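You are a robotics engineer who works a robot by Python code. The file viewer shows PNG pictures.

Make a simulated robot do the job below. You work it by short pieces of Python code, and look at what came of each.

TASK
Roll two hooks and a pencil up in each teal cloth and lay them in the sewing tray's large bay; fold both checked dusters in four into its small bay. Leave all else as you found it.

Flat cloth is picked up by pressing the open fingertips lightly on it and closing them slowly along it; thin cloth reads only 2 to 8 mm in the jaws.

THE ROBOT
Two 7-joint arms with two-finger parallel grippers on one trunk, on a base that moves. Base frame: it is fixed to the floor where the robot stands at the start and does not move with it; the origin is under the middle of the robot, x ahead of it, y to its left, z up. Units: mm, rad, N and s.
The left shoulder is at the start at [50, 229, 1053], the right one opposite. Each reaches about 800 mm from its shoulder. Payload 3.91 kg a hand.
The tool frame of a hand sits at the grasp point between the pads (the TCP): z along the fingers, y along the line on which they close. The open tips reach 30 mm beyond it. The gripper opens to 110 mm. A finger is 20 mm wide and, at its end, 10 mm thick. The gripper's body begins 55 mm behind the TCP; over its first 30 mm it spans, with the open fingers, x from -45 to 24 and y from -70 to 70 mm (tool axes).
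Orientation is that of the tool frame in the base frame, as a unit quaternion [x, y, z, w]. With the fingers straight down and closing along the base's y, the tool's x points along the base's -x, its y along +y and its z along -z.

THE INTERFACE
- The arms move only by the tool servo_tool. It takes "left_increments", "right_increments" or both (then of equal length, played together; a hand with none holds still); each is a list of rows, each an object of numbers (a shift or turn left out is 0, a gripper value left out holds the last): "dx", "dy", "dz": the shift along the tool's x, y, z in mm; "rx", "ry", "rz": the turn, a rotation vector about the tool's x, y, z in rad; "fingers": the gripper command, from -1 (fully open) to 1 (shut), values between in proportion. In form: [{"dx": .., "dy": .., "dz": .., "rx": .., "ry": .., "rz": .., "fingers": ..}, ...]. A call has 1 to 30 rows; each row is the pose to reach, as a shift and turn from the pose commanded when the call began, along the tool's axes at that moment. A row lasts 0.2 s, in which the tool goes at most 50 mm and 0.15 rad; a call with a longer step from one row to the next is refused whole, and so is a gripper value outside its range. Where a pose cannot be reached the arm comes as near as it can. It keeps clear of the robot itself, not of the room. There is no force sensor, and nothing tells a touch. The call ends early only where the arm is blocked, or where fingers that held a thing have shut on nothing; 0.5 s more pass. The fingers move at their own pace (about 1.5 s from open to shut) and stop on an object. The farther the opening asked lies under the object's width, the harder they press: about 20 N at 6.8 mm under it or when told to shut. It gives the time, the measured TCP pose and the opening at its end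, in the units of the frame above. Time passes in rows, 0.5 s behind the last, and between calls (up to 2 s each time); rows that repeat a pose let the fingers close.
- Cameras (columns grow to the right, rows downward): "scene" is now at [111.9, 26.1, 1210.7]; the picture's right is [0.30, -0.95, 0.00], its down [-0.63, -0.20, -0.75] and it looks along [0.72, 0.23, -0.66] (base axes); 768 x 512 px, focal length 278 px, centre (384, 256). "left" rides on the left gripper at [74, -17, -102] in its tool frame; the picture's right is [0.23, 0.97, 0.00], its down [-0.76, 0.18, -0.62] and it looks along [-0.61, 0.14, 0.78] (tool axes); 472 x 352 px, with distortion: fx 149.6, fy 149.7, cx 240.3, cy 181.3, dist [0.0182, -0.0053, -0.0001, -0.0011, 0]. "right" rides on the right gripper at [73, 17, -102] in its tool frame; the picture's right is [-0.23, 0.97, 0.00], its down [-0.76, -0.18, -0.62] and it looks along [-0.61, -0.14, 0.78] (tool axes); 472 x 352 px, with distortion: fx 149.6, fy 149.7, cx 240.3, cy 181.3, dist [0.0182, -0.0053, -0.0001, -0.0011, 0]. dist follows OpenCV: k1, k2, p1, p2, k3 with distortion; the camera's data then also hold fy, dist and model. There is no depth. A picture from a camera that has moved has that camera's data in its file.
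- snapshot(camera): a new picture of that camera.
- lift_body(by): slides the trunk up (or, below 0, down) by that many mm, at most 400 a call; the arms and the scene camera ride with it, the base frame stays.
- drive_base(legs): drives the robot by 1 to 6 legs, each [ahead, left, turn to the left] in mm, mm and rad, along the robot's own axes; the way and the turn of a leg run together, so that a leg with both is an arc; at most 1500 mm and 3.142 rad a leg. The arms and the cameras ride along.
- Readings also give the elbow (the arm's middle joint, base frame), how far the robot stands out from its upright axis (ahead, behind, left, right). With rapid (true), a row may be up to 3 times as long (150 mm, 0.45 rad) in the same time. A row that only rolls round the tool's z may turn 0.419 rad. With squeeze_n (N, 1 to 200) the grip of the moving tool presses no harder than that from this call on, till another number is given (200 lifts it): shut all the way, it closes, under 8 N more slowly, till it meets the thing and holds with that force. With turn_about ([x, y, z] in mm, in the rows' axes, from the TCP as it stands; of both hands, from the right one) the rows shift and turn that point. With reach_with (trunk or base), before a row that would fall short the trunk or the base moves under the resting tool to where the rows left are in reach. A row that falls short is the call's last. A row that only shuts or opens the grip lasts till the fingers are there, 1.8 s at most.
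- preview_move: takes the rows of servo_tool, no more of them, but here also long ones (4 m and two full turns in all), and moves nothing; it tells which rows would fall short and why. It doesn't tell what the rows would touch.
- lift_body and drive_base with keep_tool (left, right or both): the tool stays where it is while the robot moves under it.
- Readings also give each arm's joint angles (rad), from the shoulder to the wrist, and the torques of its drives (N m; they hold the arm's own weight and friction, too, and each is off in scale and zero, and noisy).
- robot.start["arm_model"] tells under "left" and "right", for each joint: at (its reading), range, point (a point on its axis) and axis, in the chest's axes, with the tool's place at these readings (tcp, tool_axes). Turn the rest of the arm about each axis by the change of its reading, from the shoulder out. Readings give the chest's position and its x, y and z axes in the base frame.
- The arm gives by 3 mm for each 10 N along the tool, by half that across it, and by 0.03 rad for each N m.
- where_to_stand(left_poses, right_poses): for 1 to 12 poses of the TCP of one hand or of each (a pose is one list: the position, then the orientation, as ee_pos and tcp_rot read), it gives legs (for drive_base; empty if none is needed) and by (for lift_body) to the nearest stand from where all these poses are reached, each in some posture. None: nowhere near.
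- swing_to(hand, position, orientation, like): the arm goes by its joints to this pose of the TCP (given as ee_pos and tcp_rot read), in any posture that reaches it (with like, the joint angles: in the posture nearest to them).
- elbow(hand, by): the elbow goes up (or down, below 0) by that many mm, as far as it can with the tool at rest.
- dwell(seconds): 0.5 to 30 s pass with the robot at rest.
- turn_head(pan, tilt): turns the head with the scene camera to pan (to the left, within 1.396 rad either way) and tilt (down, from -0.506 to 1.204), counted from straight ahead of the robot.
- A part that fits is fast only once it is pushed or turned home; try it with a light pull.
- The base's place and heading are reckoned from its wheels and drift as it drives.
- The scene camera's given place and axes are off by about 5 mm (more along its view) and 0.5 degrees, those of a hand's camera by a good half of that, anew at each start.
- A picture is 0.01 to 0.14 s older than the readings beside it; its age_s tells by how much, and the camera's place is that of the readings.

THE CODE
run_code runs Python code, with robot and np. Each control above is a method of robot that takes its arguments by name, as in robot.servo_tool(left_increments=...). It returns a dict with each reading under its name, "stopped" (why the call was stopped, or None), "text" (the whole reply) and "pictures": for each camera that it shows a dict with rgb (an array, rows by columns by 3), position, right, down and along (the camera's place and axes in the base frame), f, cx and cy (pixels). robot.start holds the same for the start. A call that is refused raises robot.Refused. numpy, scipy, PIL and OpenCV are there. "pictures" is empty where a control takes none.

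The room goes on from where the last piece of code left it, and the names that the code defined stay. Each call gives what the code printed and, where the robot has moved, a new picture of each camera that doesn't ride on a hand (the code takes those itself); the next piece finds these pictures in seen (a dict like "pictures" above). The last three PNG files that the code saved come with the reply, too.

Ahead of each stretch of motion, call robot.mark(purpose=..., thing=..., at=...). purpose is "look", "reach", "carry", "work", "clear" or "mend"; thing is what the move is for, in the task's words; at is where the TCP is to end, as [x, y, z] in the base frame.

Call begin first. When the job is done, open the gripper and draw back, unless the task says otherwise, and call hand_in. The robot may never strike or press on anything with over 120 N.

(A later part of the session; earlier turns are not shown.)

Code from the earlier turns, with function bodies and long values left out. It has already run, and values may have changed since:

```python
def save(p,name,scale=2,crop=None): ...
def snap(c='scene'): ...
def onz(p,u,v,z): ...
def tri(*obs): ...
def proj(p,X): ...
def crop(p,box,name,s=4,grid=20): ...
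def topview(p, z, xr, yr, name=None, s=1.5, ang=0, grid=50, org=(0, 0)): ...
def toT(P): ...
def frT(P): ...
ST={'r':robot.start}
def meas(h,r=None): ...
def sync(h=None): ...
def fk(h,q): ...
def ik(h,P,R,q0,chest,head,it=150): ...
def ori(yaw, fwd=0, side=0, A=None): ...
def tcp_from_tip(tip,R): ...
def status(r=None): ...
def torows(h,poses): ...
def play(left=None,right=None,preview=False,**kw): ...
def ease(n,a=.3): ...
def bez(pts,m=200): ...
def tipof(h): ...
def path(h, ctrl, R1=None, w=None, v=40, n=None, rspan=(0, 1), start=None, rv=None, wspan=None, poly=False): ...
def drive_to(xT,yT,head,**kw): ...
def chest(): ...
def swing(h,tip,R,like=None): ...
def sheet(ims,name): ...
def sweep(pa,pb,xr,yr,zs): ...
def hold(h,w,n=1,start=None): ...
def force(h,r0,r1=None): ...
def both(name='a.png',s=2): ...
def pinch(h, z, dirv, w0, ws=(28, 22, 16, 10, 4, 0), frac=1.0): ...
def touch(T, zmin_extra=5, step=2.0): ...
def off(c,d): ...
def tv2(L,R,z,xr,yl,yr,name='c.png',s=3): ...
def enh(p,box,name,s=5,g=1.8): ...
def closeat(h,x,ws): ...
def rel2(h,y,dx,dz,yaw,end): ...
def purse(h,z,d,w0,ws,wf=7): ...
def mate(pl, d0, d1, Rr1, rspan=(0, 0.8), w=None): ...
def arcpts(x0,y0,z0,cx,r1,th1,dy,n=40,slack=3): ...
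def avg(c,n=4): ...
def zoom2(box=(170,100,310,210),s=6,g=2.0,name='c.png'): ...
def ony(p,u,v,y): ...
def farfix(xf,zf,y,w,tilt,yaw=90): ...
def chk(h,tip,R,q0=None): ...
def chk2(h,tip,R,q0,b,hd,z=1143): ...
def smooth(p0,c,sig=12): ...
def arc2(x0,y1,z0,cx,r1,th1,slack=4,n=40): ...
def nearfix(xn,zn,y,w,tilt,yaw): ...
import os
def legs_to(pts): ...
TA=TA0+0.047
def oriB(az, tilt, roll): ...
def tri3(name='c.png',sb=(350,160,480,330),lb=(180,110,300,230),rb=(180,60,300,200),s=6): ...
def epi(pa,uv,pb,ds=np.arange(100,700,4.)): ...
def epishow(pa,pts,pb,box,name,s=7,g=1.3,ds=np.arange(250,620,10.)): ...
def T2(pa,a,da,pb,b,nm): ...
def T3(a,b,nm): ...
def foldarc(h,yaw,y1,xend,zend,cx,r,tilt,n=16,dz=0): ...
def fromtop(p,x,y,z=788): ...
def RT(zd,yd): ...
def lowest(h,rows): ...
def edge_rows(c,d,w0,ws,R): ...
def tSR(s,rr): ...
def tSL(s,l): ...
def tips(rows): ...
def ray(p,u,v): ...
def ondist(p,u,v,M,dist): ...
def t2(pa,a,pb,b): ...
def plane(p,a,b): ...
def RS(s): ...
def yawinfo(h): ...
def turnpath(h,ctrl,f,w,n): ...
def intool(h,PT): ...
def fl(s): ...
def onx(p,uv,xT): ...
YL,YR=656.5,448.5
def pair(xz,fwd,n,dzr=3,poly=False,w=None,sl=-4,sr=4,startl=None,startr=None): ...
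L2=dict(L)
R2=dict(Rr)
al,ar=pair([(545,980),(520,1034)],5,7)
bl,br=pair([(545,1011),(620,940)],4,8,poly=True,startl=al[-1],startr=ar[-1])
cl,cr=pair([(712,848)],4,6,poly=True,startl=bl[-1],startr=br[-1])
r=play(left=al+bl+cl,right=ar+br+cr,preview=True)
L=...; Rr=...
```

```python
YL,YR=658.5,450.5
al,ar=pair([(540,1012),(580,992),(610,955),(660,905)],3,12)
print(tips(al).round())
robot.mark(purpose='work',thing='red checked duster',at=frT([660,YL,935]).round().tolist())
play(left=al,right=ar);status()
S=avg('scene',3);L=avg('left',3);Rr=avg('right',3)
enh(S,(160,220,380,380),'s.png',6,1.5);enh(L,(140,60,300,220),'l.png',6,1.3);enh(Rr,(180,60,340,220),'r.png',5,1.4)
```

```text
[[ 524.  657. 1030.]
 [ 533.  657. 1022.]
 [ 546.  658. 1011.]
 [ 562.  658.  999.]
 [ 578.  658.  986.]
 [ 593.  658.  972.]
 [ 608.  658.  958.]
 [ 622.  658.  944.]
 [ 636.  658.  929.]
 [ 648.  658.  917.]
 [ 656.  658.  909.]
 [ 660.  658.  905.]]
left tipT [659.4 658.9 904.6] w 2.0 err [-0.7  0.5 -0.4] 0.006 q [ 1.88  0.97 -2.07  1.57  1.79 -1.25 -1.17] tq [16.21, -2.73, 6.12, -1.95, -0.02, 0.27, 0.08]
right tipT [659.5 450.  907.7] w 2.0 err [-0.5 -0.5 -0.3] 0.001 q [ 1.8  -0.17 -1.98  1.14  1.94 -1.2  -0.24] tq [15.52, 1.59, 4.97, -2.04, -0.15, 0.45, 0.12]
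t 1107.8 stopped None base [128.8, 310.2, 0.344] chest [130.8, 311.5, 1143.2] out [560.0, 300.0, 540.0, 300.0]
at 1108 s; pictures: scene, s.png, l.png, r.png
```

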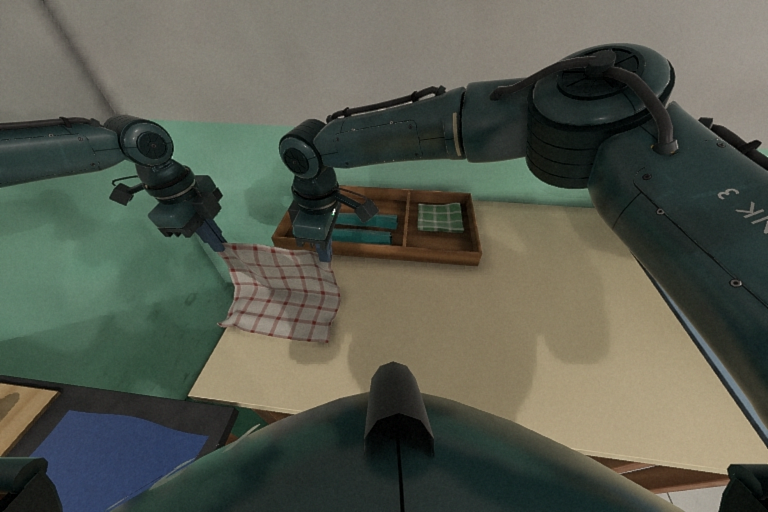

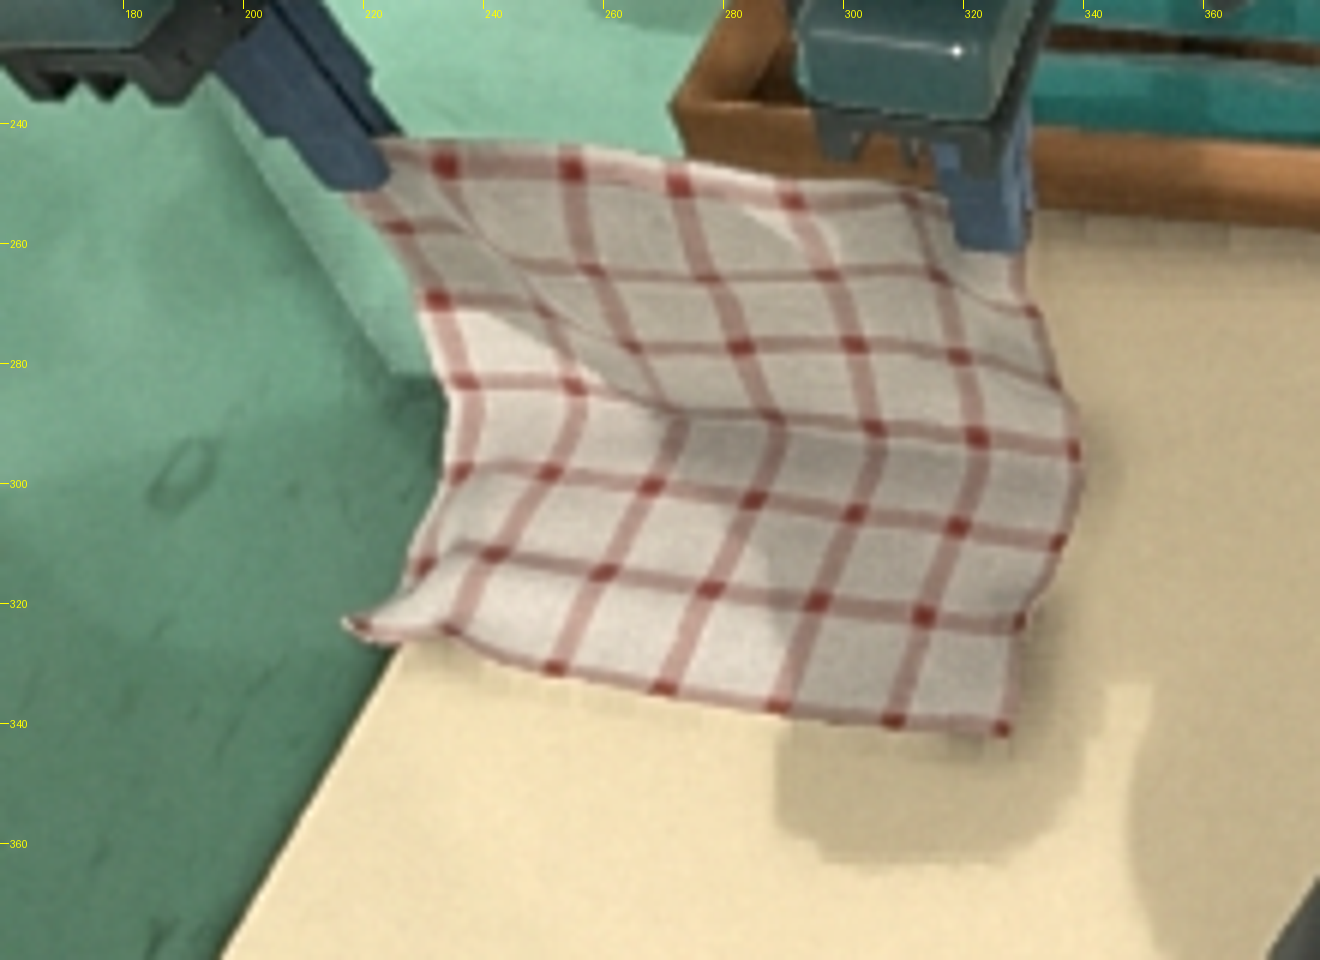

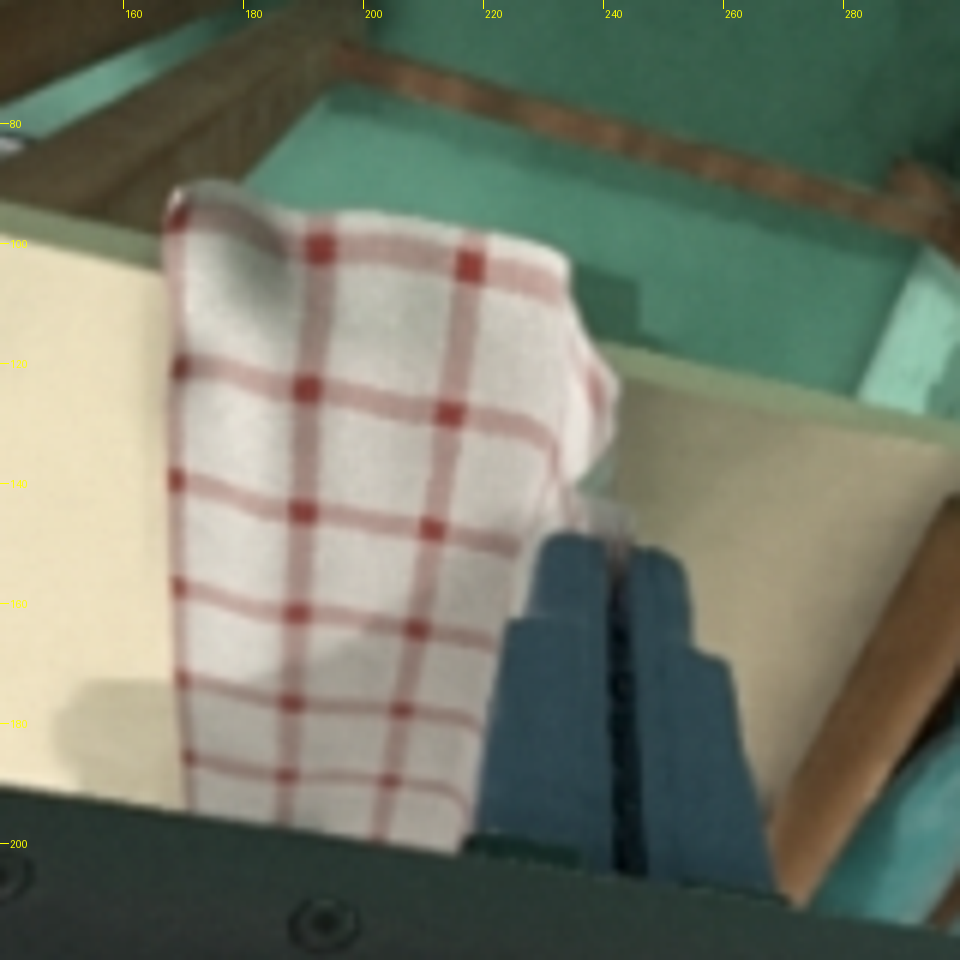

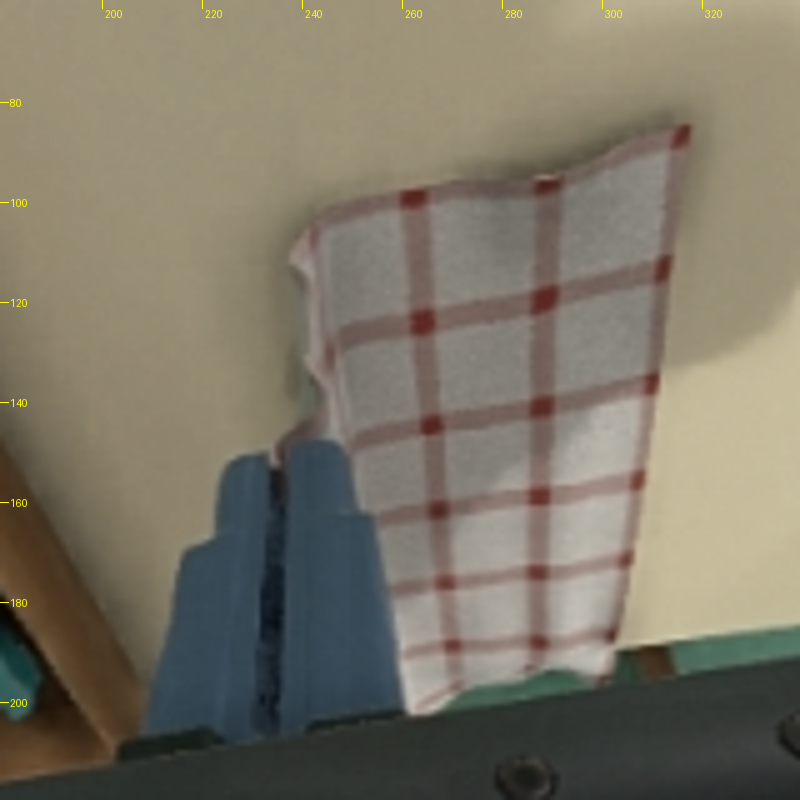

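```python
L2=dict(L);L2['rgb']=np.clip(L['rgb']*1.3,0,255).astype(np.uint8)
topview(L2,781,(510,690),(500,700),'tl.png',s=4,ang=TA,grid=20)
R2=dict(Rr);R2['rgb']=np.clip(Rr['rgb']*1.4,0,255).astype(np.uint8)
topview(R2,783,(510,690),(400,600),'tr.png',s=4,ang=TA,grid=20)
sheet(['tl.png','tr.png'],'c.png');os.remove('tl.png');os.remove('tr.png')
for a,b in (((219,323.5),(169,95.5)),((234.5,324.5),(169.5,121)),((252,331),(168.5,139.5)),((230,313.5),(193,101)),((236.5,298),(218,103.5))): print('L',tSL(a,b))
for a,b in (((326.5,341),(316,86.5)),((308.5,339.5),(312,113)),((289,337),(310,136)),((329.5,323),(289,96.5))): print('R',tSR(a,b))
```

```text
L ([558.0, 663.0, 784.0], 0.2)
L ([557.0, 628.0, 789.0], 0.0)
L ([550.0, 590.0, 782.0], 0.4)
L ([589.0, 660.0, 773.0], 0.6)
L ([627.0, 666.0, 775.0], 0.1)
R ([551.0, 437.0, 784.0], 0.6)
R ([552.0, 475.0, 780.0], 0.6)
R ([552.0, 515.0, 781.0], 0.8)
R ([589.0, 440.0, 788.0], 0.7)
at 1108 s; pictures: c.png
```

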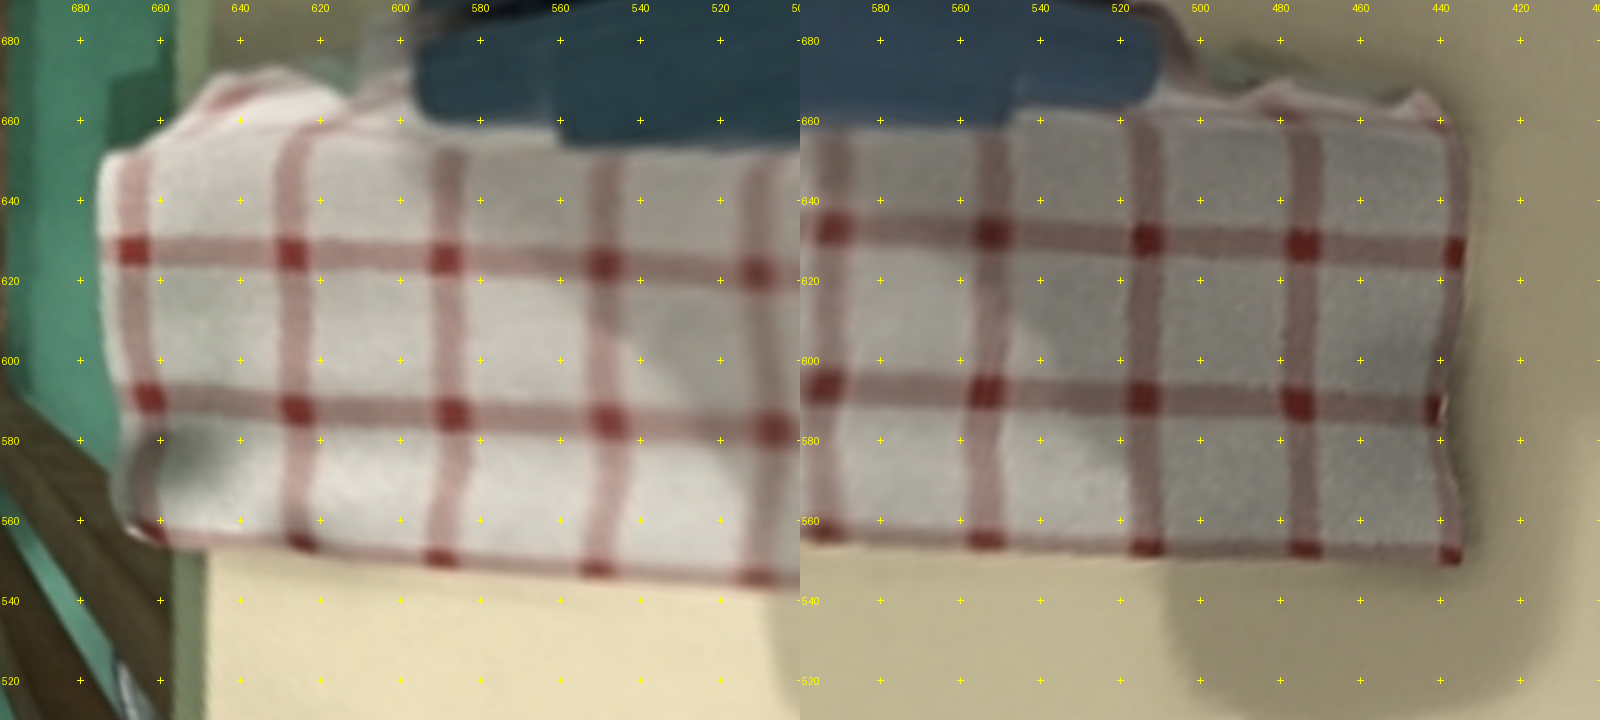

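```python
al,ar=pair([(694,872)],4,4,poly=True)
arc=[(686,871),(662,871),(637,860),(616,841),(602,820),(594,806)]
bl,br=pair(arc,24,13,poly=True,startl=al[-1],startr=ar[-1],dzr=2)
r=play(left=al+bl,right=ar+br,preview=True)
print(lowest('right',br)[-1],lowest('left',bl)[-1])
if 'every row' in r['text']:
    robot.mark(purpose='work',thing='red checked duster',at=frT([566,YL,823]).round().tolist())
    play(left=al+bl,right=ar+br);status()
    S=avg('scene',3);L=avg('left',3);Rr=avg('right',3)
    enh(S,(160,220,380,380),'s.png',6,1.5);enh(L,(160,60,340,220),'l.png',6,1.3);enh(Rr,(130,60,310,220),'r.png',6,1.4)
```

```text
every row is in reach
[496, 421, 855] [496, 688, 853]
left tipT [594.  658.8 806.2] w 2.0 err [-0.1  0.4  0.2] 0.004 q [ 1.67  1.32 -2.16  2.02  1.1  -0.75 -0.81] tq [11.97, -1.38, 6.06, 1.41, -0.06, 0.37, 0.0]
right tipT [594.2 451.3 808. ] w 2.0 err [ 0.2  0.7 -0. ] 0.003 q [ 1.62 -0.22 -2.05  1.54  1.18 -1.17  0.47] tq [12.97, 0.07, 6.21, -0.81, -0.32, 0.07, -0.01]
t 1112.0 stopped None base [128.8, 310.2, 0.344] chest [130.9, 311.8, 1143.2] out [460.0, 300.0, 590.0, 300.0]
at 1112 s; pictures: scene, s.png, l.png, r.png
```

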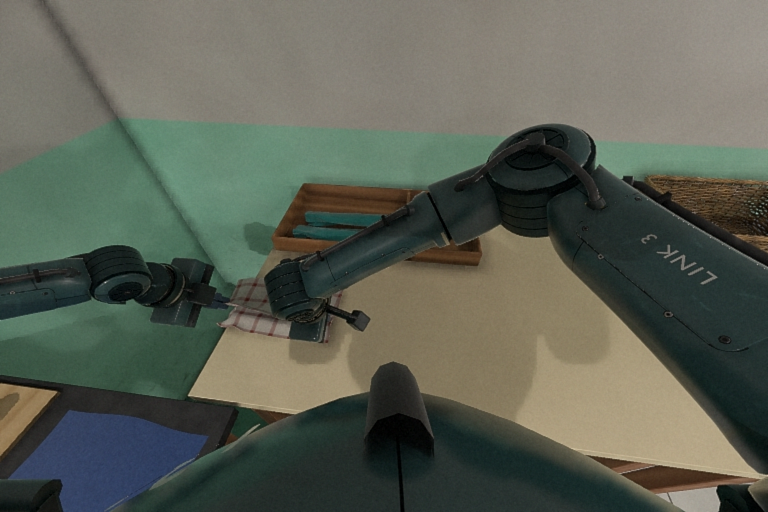

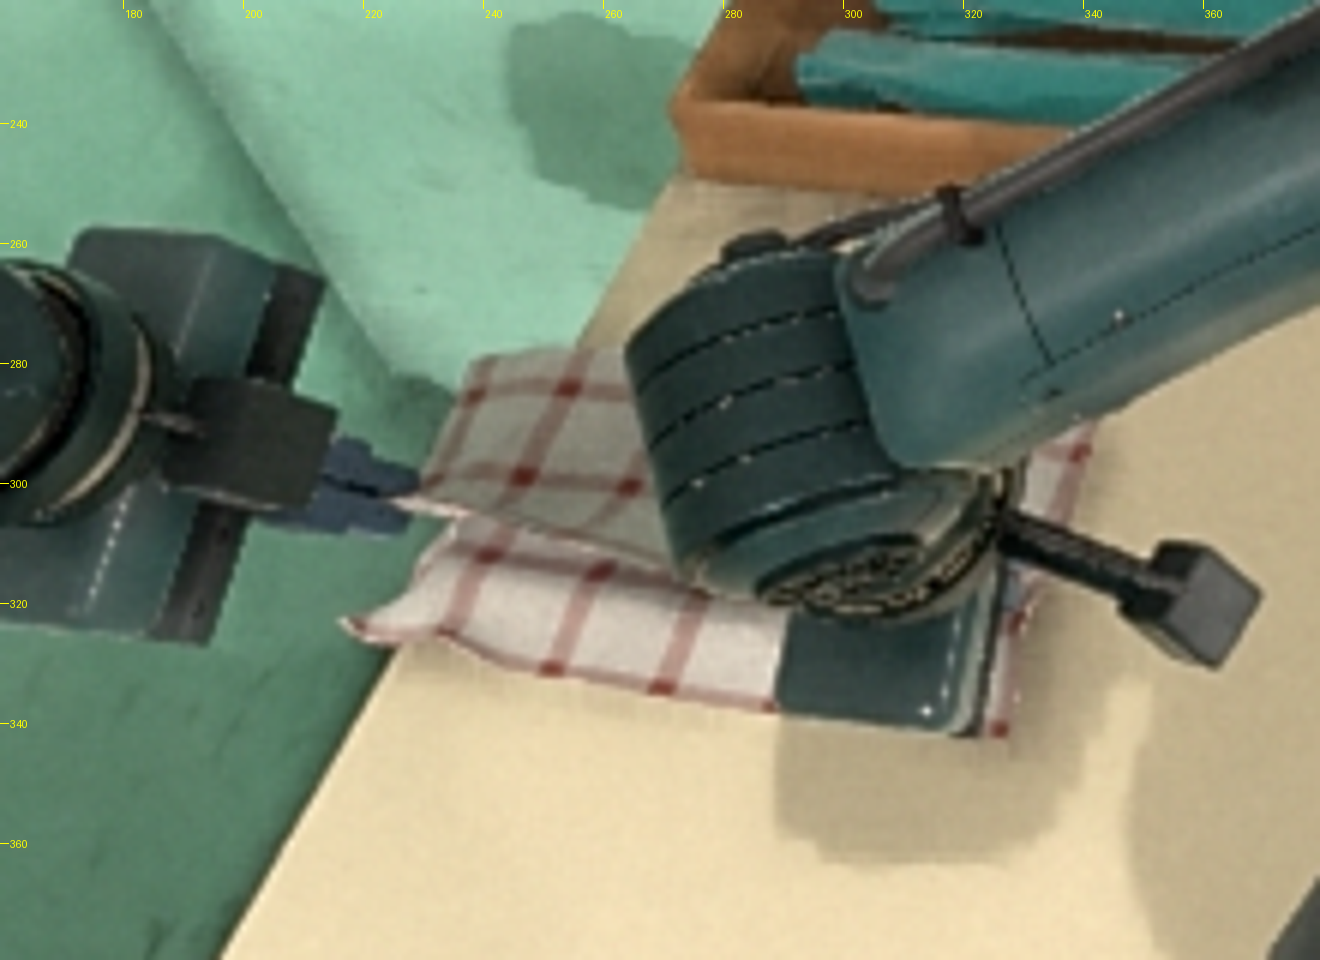

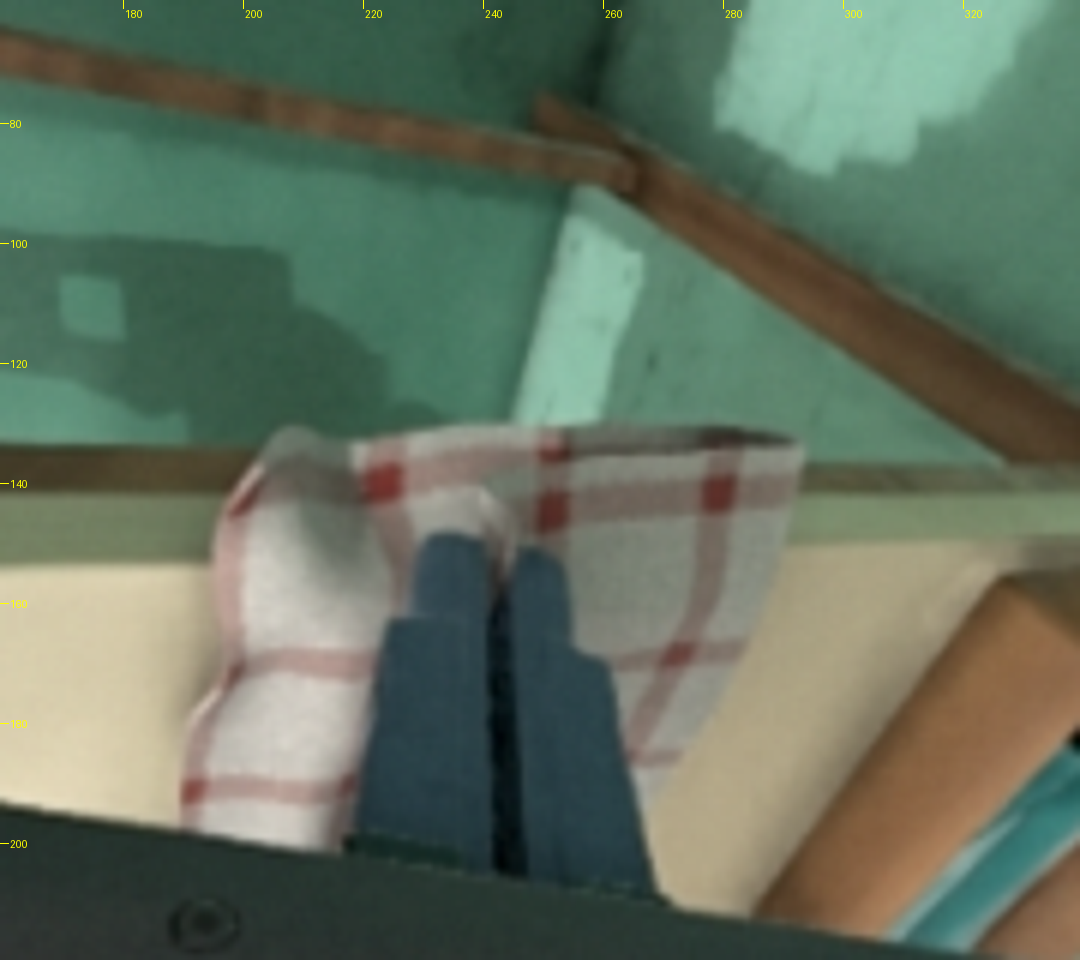

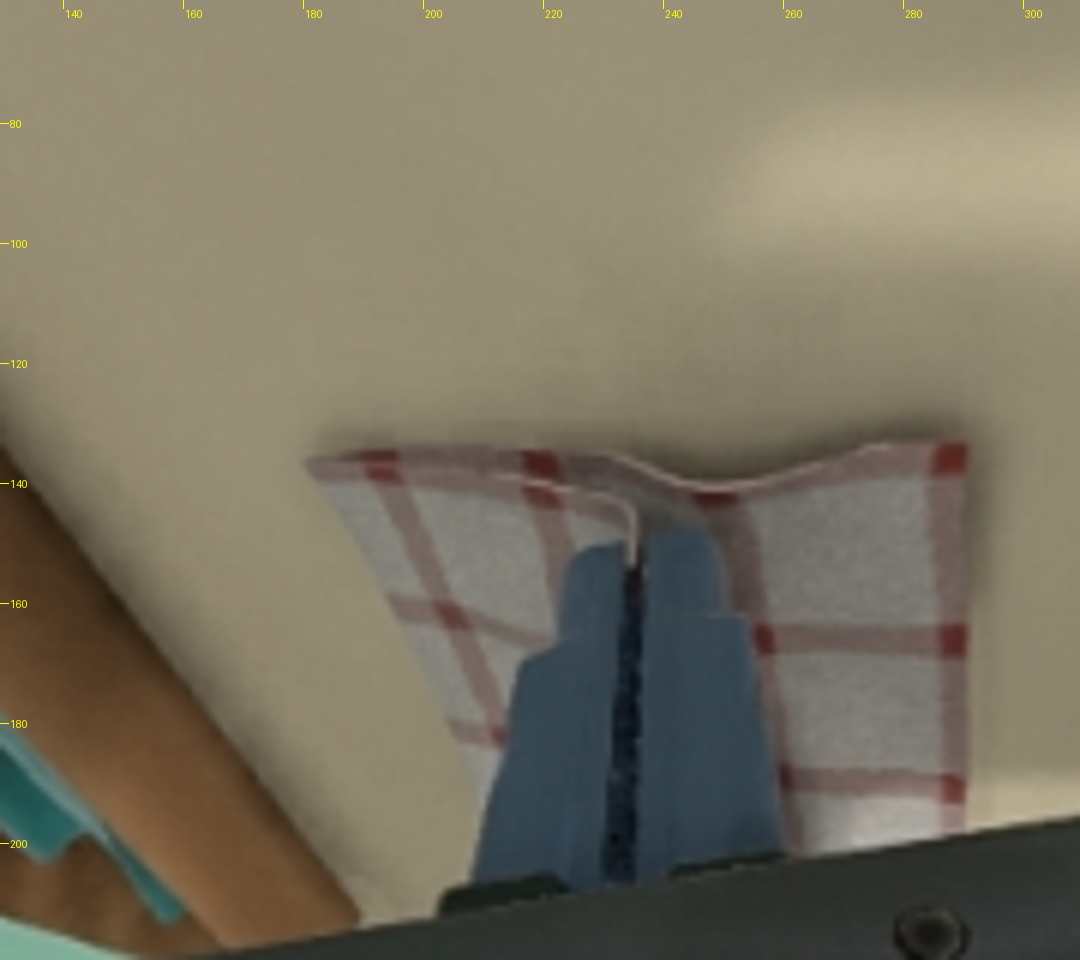

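```python
for n,uv,z in (('top2',(220,142),790),('top3',(193,137.5),790),('bot3',(219.5,136.3),783),('bot2',(248.5,142.5),788),('bot1',(287.5,136),783),('hem',(290.5,133.5),783)):
    print('R',n,toT(onz(Rr,uv[0],uv[1],z)).round(1))
for n,uv,z in (('top2',(251.5,145),788),('top3',(279,141.5),788),('bot3',(251.5,135),776),('bot2',(223.5,140),774),('bot1',(199.5,142.5),784)):
    print('L',n,toT(onz(L,uv[0],uv[1],z)).round(1))
print(tSL((246.5,299),(246,169)) if 0 else '', tSL((238.5,285.5),(279,141.5)),tSL((254.3,284),(272.5,168.5)),tSR((339.5,294.5),(193,137.5)))
```

```text
R top2 [625.4 444.  790. ]
R top3 [662.1 437.9 790. ]
R bot3 [628.7 440.7 783. ]
R bot2 [591.3 445.7 788. ]
R bot1 [552.3 441.8 783. ]
R hem [549.6 439.4 783. ]
L top2 [615.1 661.9 788. ]
L top3 [652.4 666.2 788. ]
L bot3 [619.2 667.7 776. ]
L bot2 [586.6 659.9 774. ]
L bot1 [558.  662.9 784. ]
 ([651.0, 667.0, 790.0], 0.1) ([655.0, 629.0, 795.0], 0.1) ([657.0, 436.0, 794.0], 0.5)
at 1112 s; pictures: none, as the robot has not moved
```

```python
al=path('left',[(582,658.5,799),(573,658.5,795)],n=4)
ar=path('right',[(578,450,800),(566,450,796)],n=4)
robot.mark(purpose='work',thing='red checked duster',at=frT([561,YL,823]).round().tolist())
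play(left=al,right=ar)
al=hold('left',16,2);ar=hold('right',16,2)
al+=path('left',[(560,658.5,794),(541,658.5,795)],n=4,start=al[-1],poly=True)
ar+=path('right',[(553,450,795),(534,450,796)],n=4,start=ar[-1],poly=True)
al+=path('left',[(525,660,805),(535,680,850)],ori(100,12,-15),n=5,start=al[-1])
ar+=path('right',[(518,450,810),(520,400,880)],ori(-90,12,10),n=5,start=ar[-1])
robot.mark(purpose='clear',thing='red checked duster',at=frT([535,680,880]).round().tolist())
play(left=al,right=ar);status()
S=avg('scene',3);L=avg('left',3);Rr=avg('right',3)
enh(S,(160,220,380,380),'s.png',6,1.5);enh(L,(200,60,380,220),'l.png',6,1.3);enh(Rr,(110,60,290,220),'r.png',6,1.4)
```

```text
left tipT [534.7 680.1 850.4] w 16.0 err [-0.2  0.1  0.5] 0.005 q [ 1.74  1.53 -2.03  1.99  1.66 -1.03 -1.15] tq [8.43, -2.06, 5.45, 1.65, 0.04, 0.46, 0.15]
right tipT [520.2 399.8 880.1] w 16.0 err [ 0.  -0.2  0.1] 0.007 q [ 1.67  0.06 -1.82  1.97  1.29 -1.25  0.5 ] tq [11.32, -0.25, 5.87, -0.34, -0.29, 0.34, 0.08]
t 1116.4 stopped None base [128.8, 310.2, 0.344] chest [130.8, 311.5, 1143.7] out [430.0, 300.0, 600.0, 300.0]
at 1116 s; pictures: scene, s.png, l.png, r.png
```

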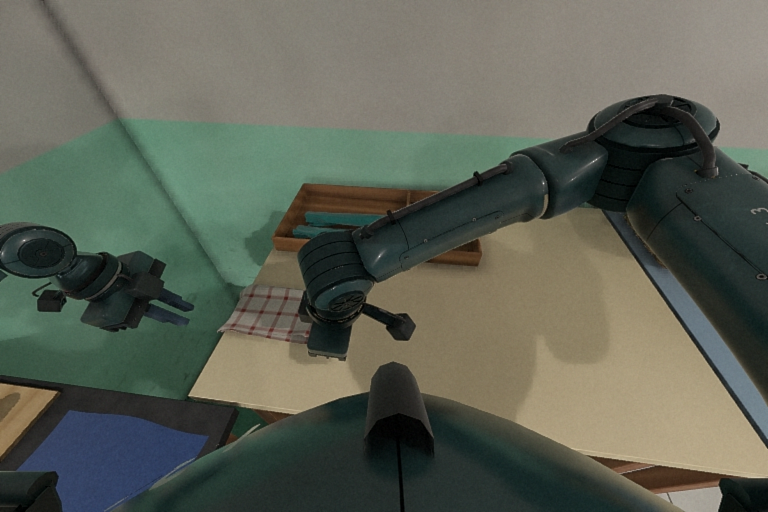

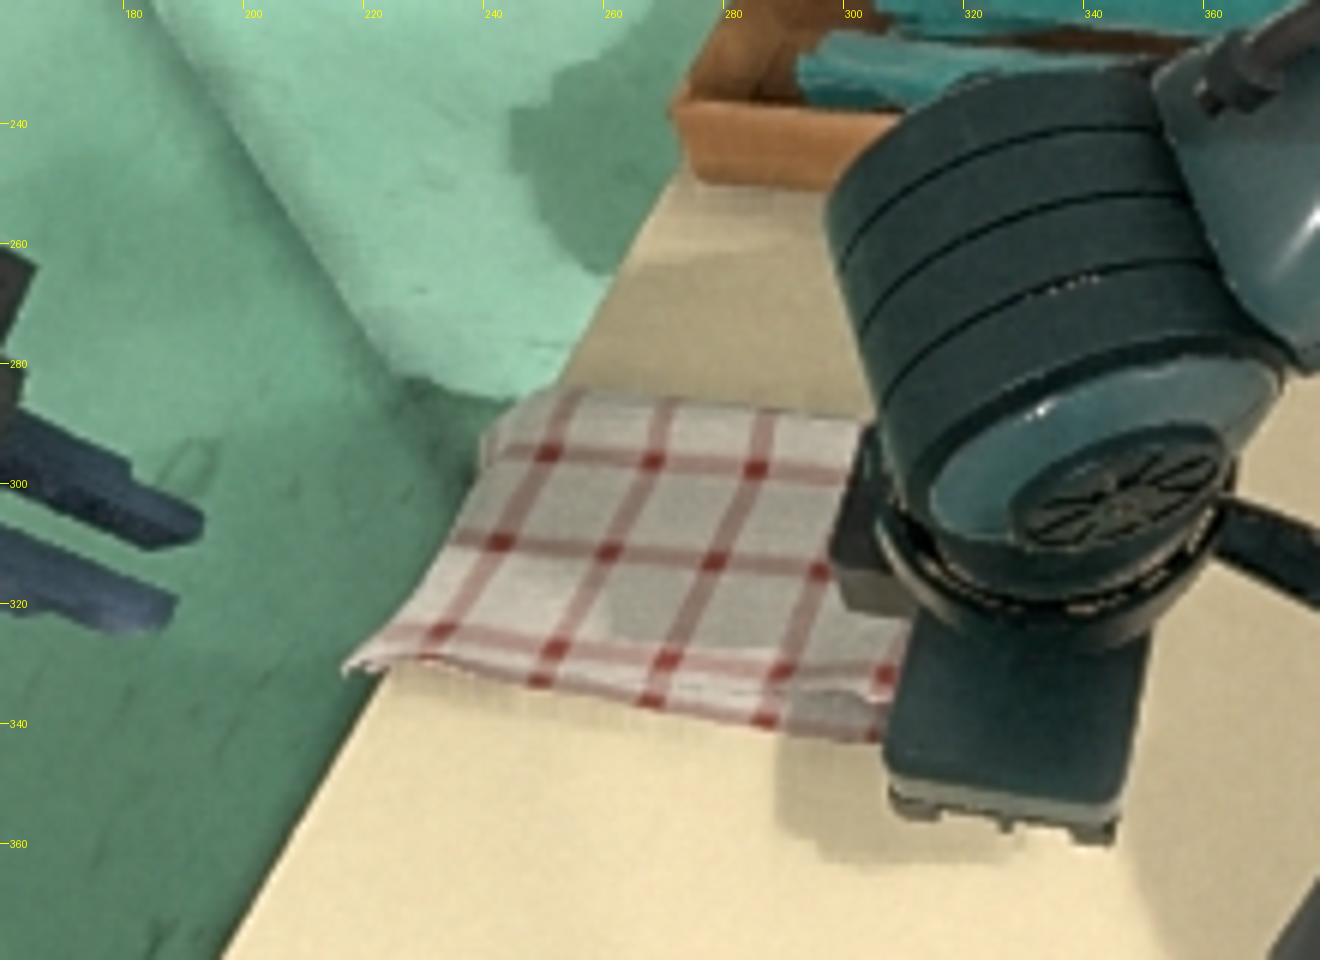

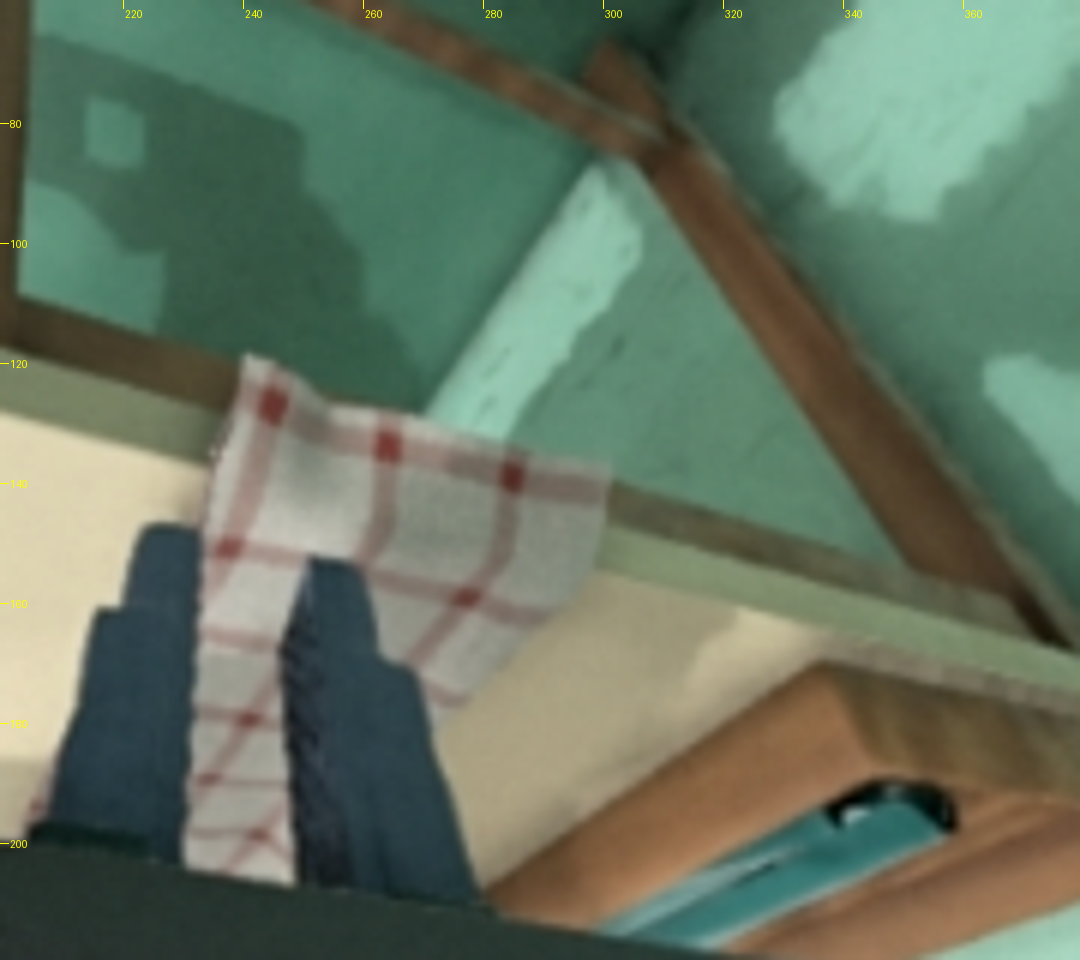

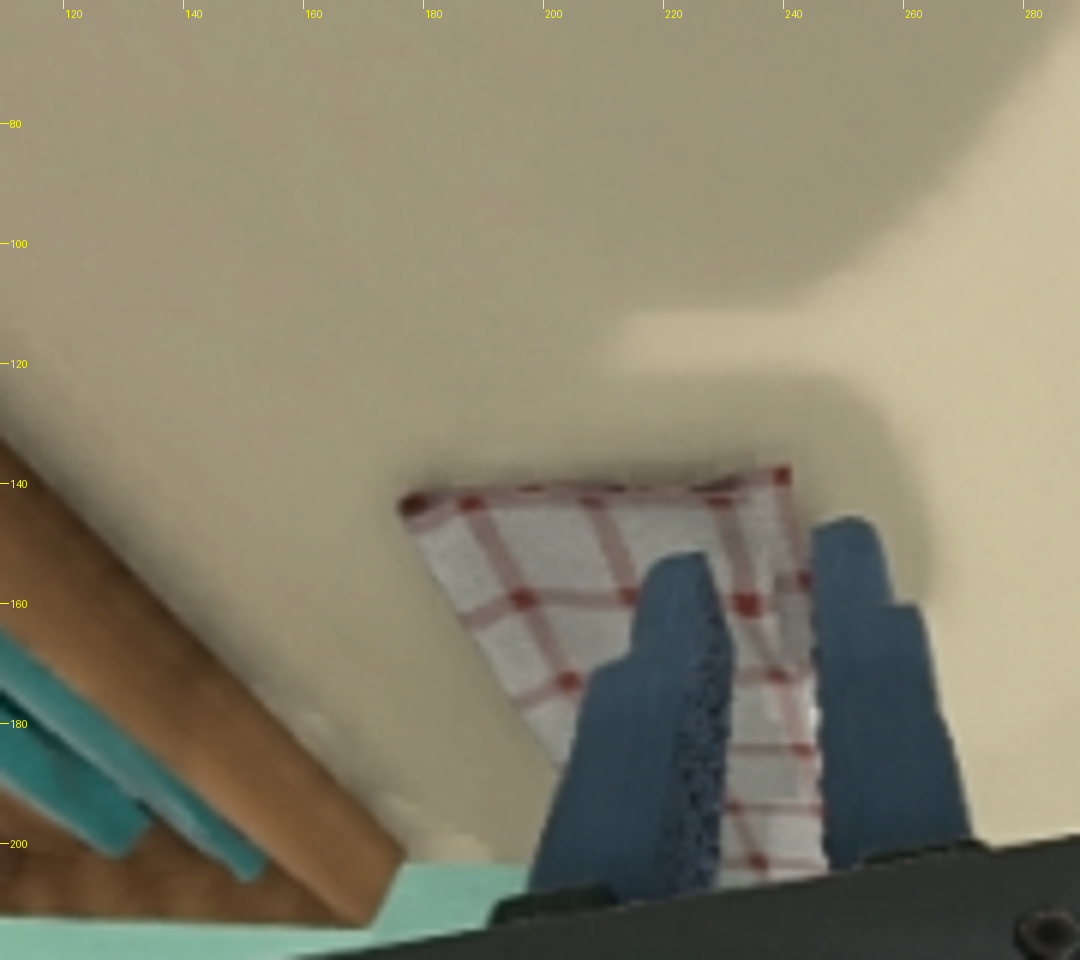

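```python
L2=dict(L);L2['rgb']=np.clip(L['rgb']*1.3,0,255).astype(np.uint8)
topview(L2,781,(510,690),(500,700),'tl.png',s=4,ang=TA,grid=20)
R2=dict(Rr);R2['rgb']=np.clip(Rr['rgb']*1.4,0,255).astype(np.uint8)
topview(R2,785,(510,690),(400,600),'tr.png',s=4,ang=TA,grid=20)
sheet(['tl.png','tr.png'],'c.png');os.remove('tl.png');os.remove('tr.png')
for a,b in (((217,331),(240.5,118.5)),((233,324.5),(237.5,150.5)),((251,295),(277.5,159)),((240,294),(285,138.5))): print('L',tSL(a,b))
for a,b in (((307,332),(234,160)),((285.5,297.5),(213,195))): print('R',tSR(a,b))
for uv in ((264,133.5),(285,138.5),(264,128),(287,133.5),(301,137),(245,127)):
    print(uv,[toT(onz(L,uv[0],uv[1],z)).round().tolist() for z in (765,775)])
```

```text
L ([548.0, 671.0, 767.0], 1.1)
L ([556.0, 631.0, 788.0], 0.6)
L ([632.0, 630.0, 785.0], 0.6)
L ([633.0, 662.0, 772.0], 5.9)
R ([565.0, 481.0, 790.0], 1.8)
R ([612.0, 530.0, 835.0], 2.9)
(264, 133.5) [[592.0, 657.0, 765.0], [587.0, 664.0, 775.0]]
(285, 138.5) [[632.0, 659.0, 765.0], [624.0, 666.0, 775.0]]
(264, 128) [[587.0, 666.0, 765.0], [582.0, 673.0, 775.0]]
(287, 133.5) [[628.0, 669.0, 765.0], [621.0, 675.0, 775.0]]
(301, 137) [[656.0, 670.0, 765.0], [647.0, 676.0, 775.0]]
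(245, 127) [[559.0, 659.0, 765.0], [555.0, 665.0, 775.0]]
at 1116 s; pictures: c.png
```

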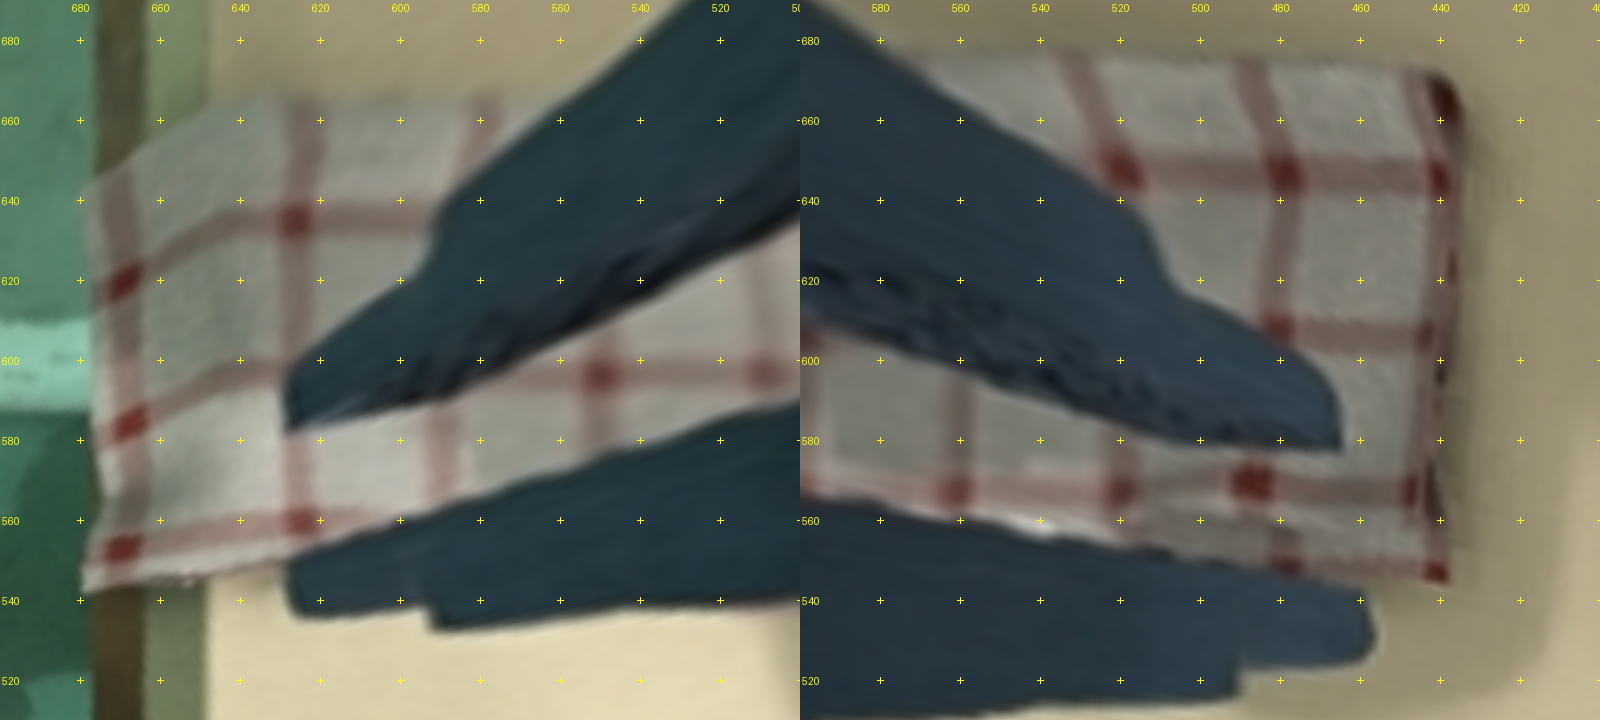

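```python
n=16
al=path('left',[(570,705,880),(607,702,888)],RS(-70),w=44,n=n)
ar=path('right',[(530,300,980),(560,130,1020)],ori(-110,8,18),w=34,n=n)
for v in (al,ar): print(max((v[i+1][1]*v[i][1].inv()).magnitude() for i in range(n-1)))
r=play(left=al,right=ar,preview=True)
if 'every row' in r['text']:
    robot.mark(purpose='reach',thing='red checked duster',at=frT([607,680,792]).round().tolist())
    play(left=al,right=ar)
    r=robot.lift_body(by=-90);ST['r']=r;sync();status()
    S=avg('scene',3);L=avg('left',3)
    enh(S,(120,230,380,400),'s.png',5,1.5);enh(L,(160,60,340,220),'l.png',7,1.5)
```

```text
0.1418392844892333
0.03169462068263571
every row is in reach
left tipT [606.5 702.8 798.4] w 44.0 err [0. 0. 0.] 0.0 q [ 1.15  0.99 -1.5   0.7   2.72 -1.82 -0.5 ] tq [15.15, 4.04, 4.17, -0.69, 0.63, -0.52, 0.01]
right tipT [559.9 129.9 930. ] w 34.0 err [0. 0. 0.] 0.0 q [ 1.9   1.23 -1.59  2.35  1.82 -1.36  0.02] tq [7.34, -2.18, 4.78, -1.59, -0.16, 0.71, 0.05]
t 1121.8 stopped None base [128.8, 310.2, 0.344] chest [130.6, 311.4, 1053.3] out [530.0, 300.0, 630.0, 570.0]
at 1122 s; pictures: scene, s.png, l.png
```

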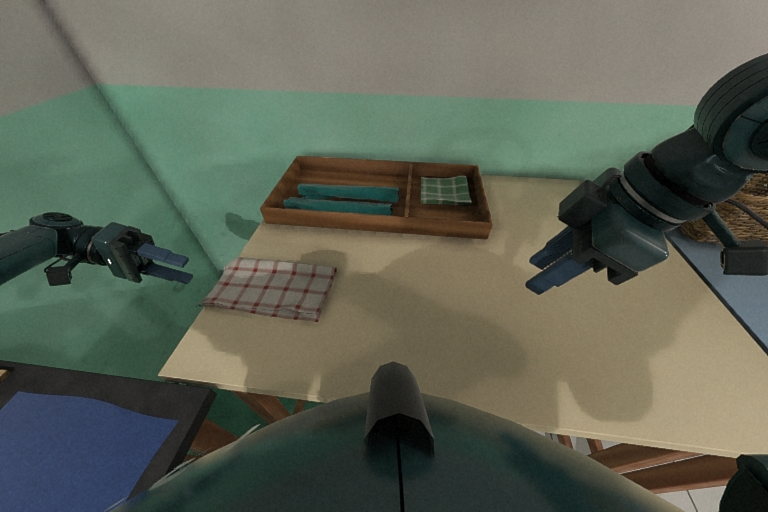

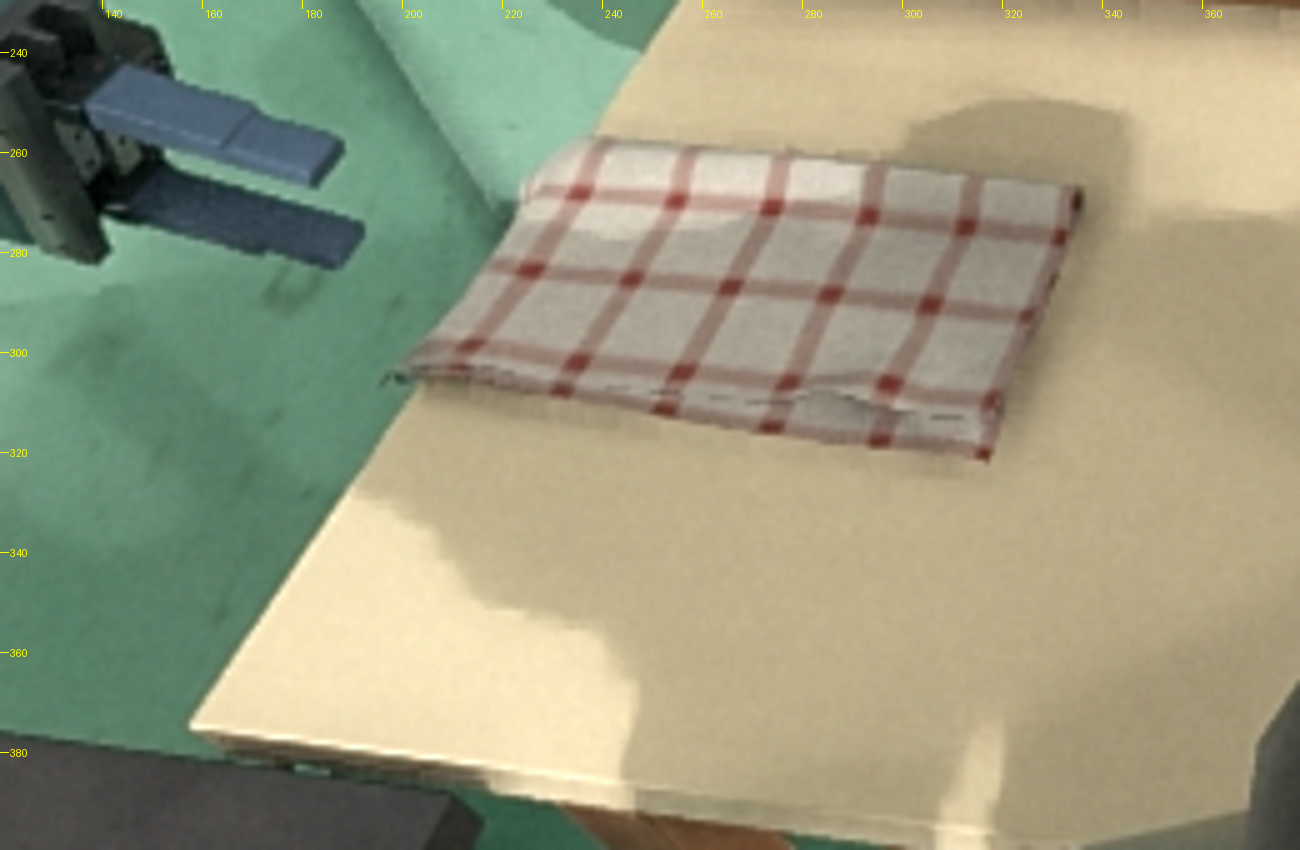

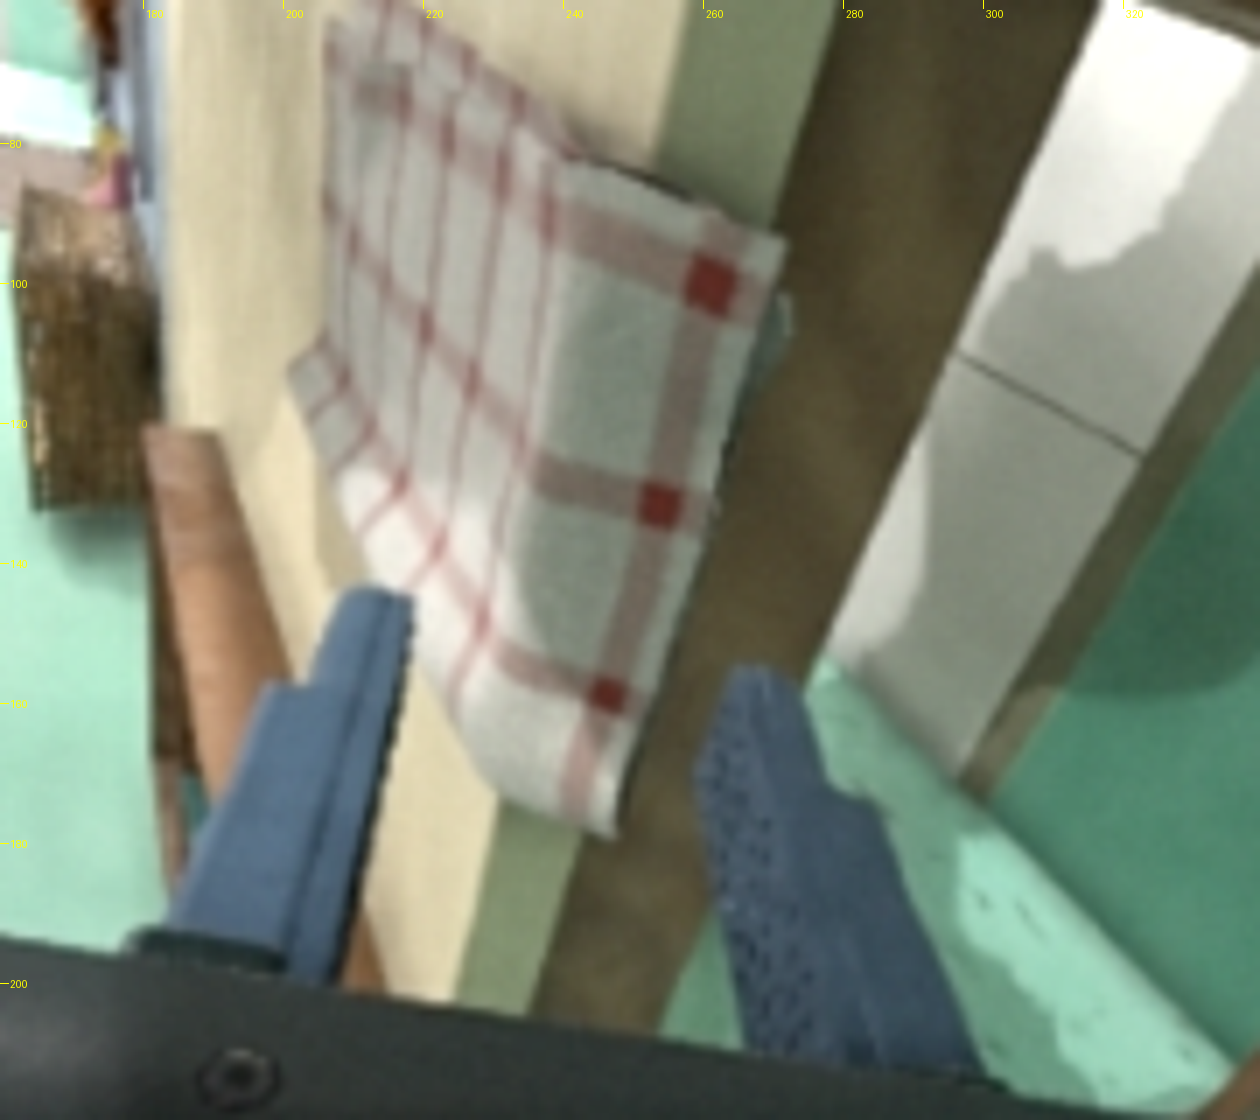

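```python
def onplane(p,uv,ax,val):
    o=toT(np.array(p['position'],float));d=ray(p,uv[0],uv[1]);d=np.array(d[-1] if isinstance(d,tuple) else d)
    b=toT(np.array(p['position'],float)+100*d);t=(val-o[ax])/(b[ax]-o[ax]);return (o+t*(b-o)).round(1)
for uv,xv in (((253.7,131.5),594),((260.8,133),594),((246.3,158.8),633),((252.5,160.5),633),((261,100.5),556),((272,93.5),548),((272.5,104),556)):
    print(uv,onplane(L,uv,0,xv))
print('table top edge',[onplane(L,uv,2,778) for uv in ((257,61),(253,82),(230.5,175),(224.5,200))])
print('table lower edge',[onplane(L,uv,1,647.5) for uv in ((278,61),(242,182))])
print(tSL((197,305.5),(272,93.5)),tSL((225,267),(246.3,158.8)))
```

```text
(253.7, 131.5) [594.  660.9 768.6]
(260.8, 133) [594.  663.4 759.8]
(246.3, 158.8) [633.  661.2 768. ]
(252.5, 160.5) [633.  665.3 760. ]
(261, 100.5) [556.  682.5 782.7]
(272, 93.5) [548.  688.2 777. ]
(272.5, 104) [556.  688.4 773.1]
table top edge [array([528.8, 643.6, 778. ]), array([546.4, 645.9, 778. ]), array([674.2, 644.5, 778. ]), array([732.8, 644.3, 778. ])]
table lower edge [array([523.8, 647.5, 756.7]), array([687.8, 647.5, 755.3])]
([551.0, 671.0, 767.0], 1.1) ([638.0, 661.0, 771.0], 5.5)
at 1122 s; pictures: none, as the robot has not moved
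```

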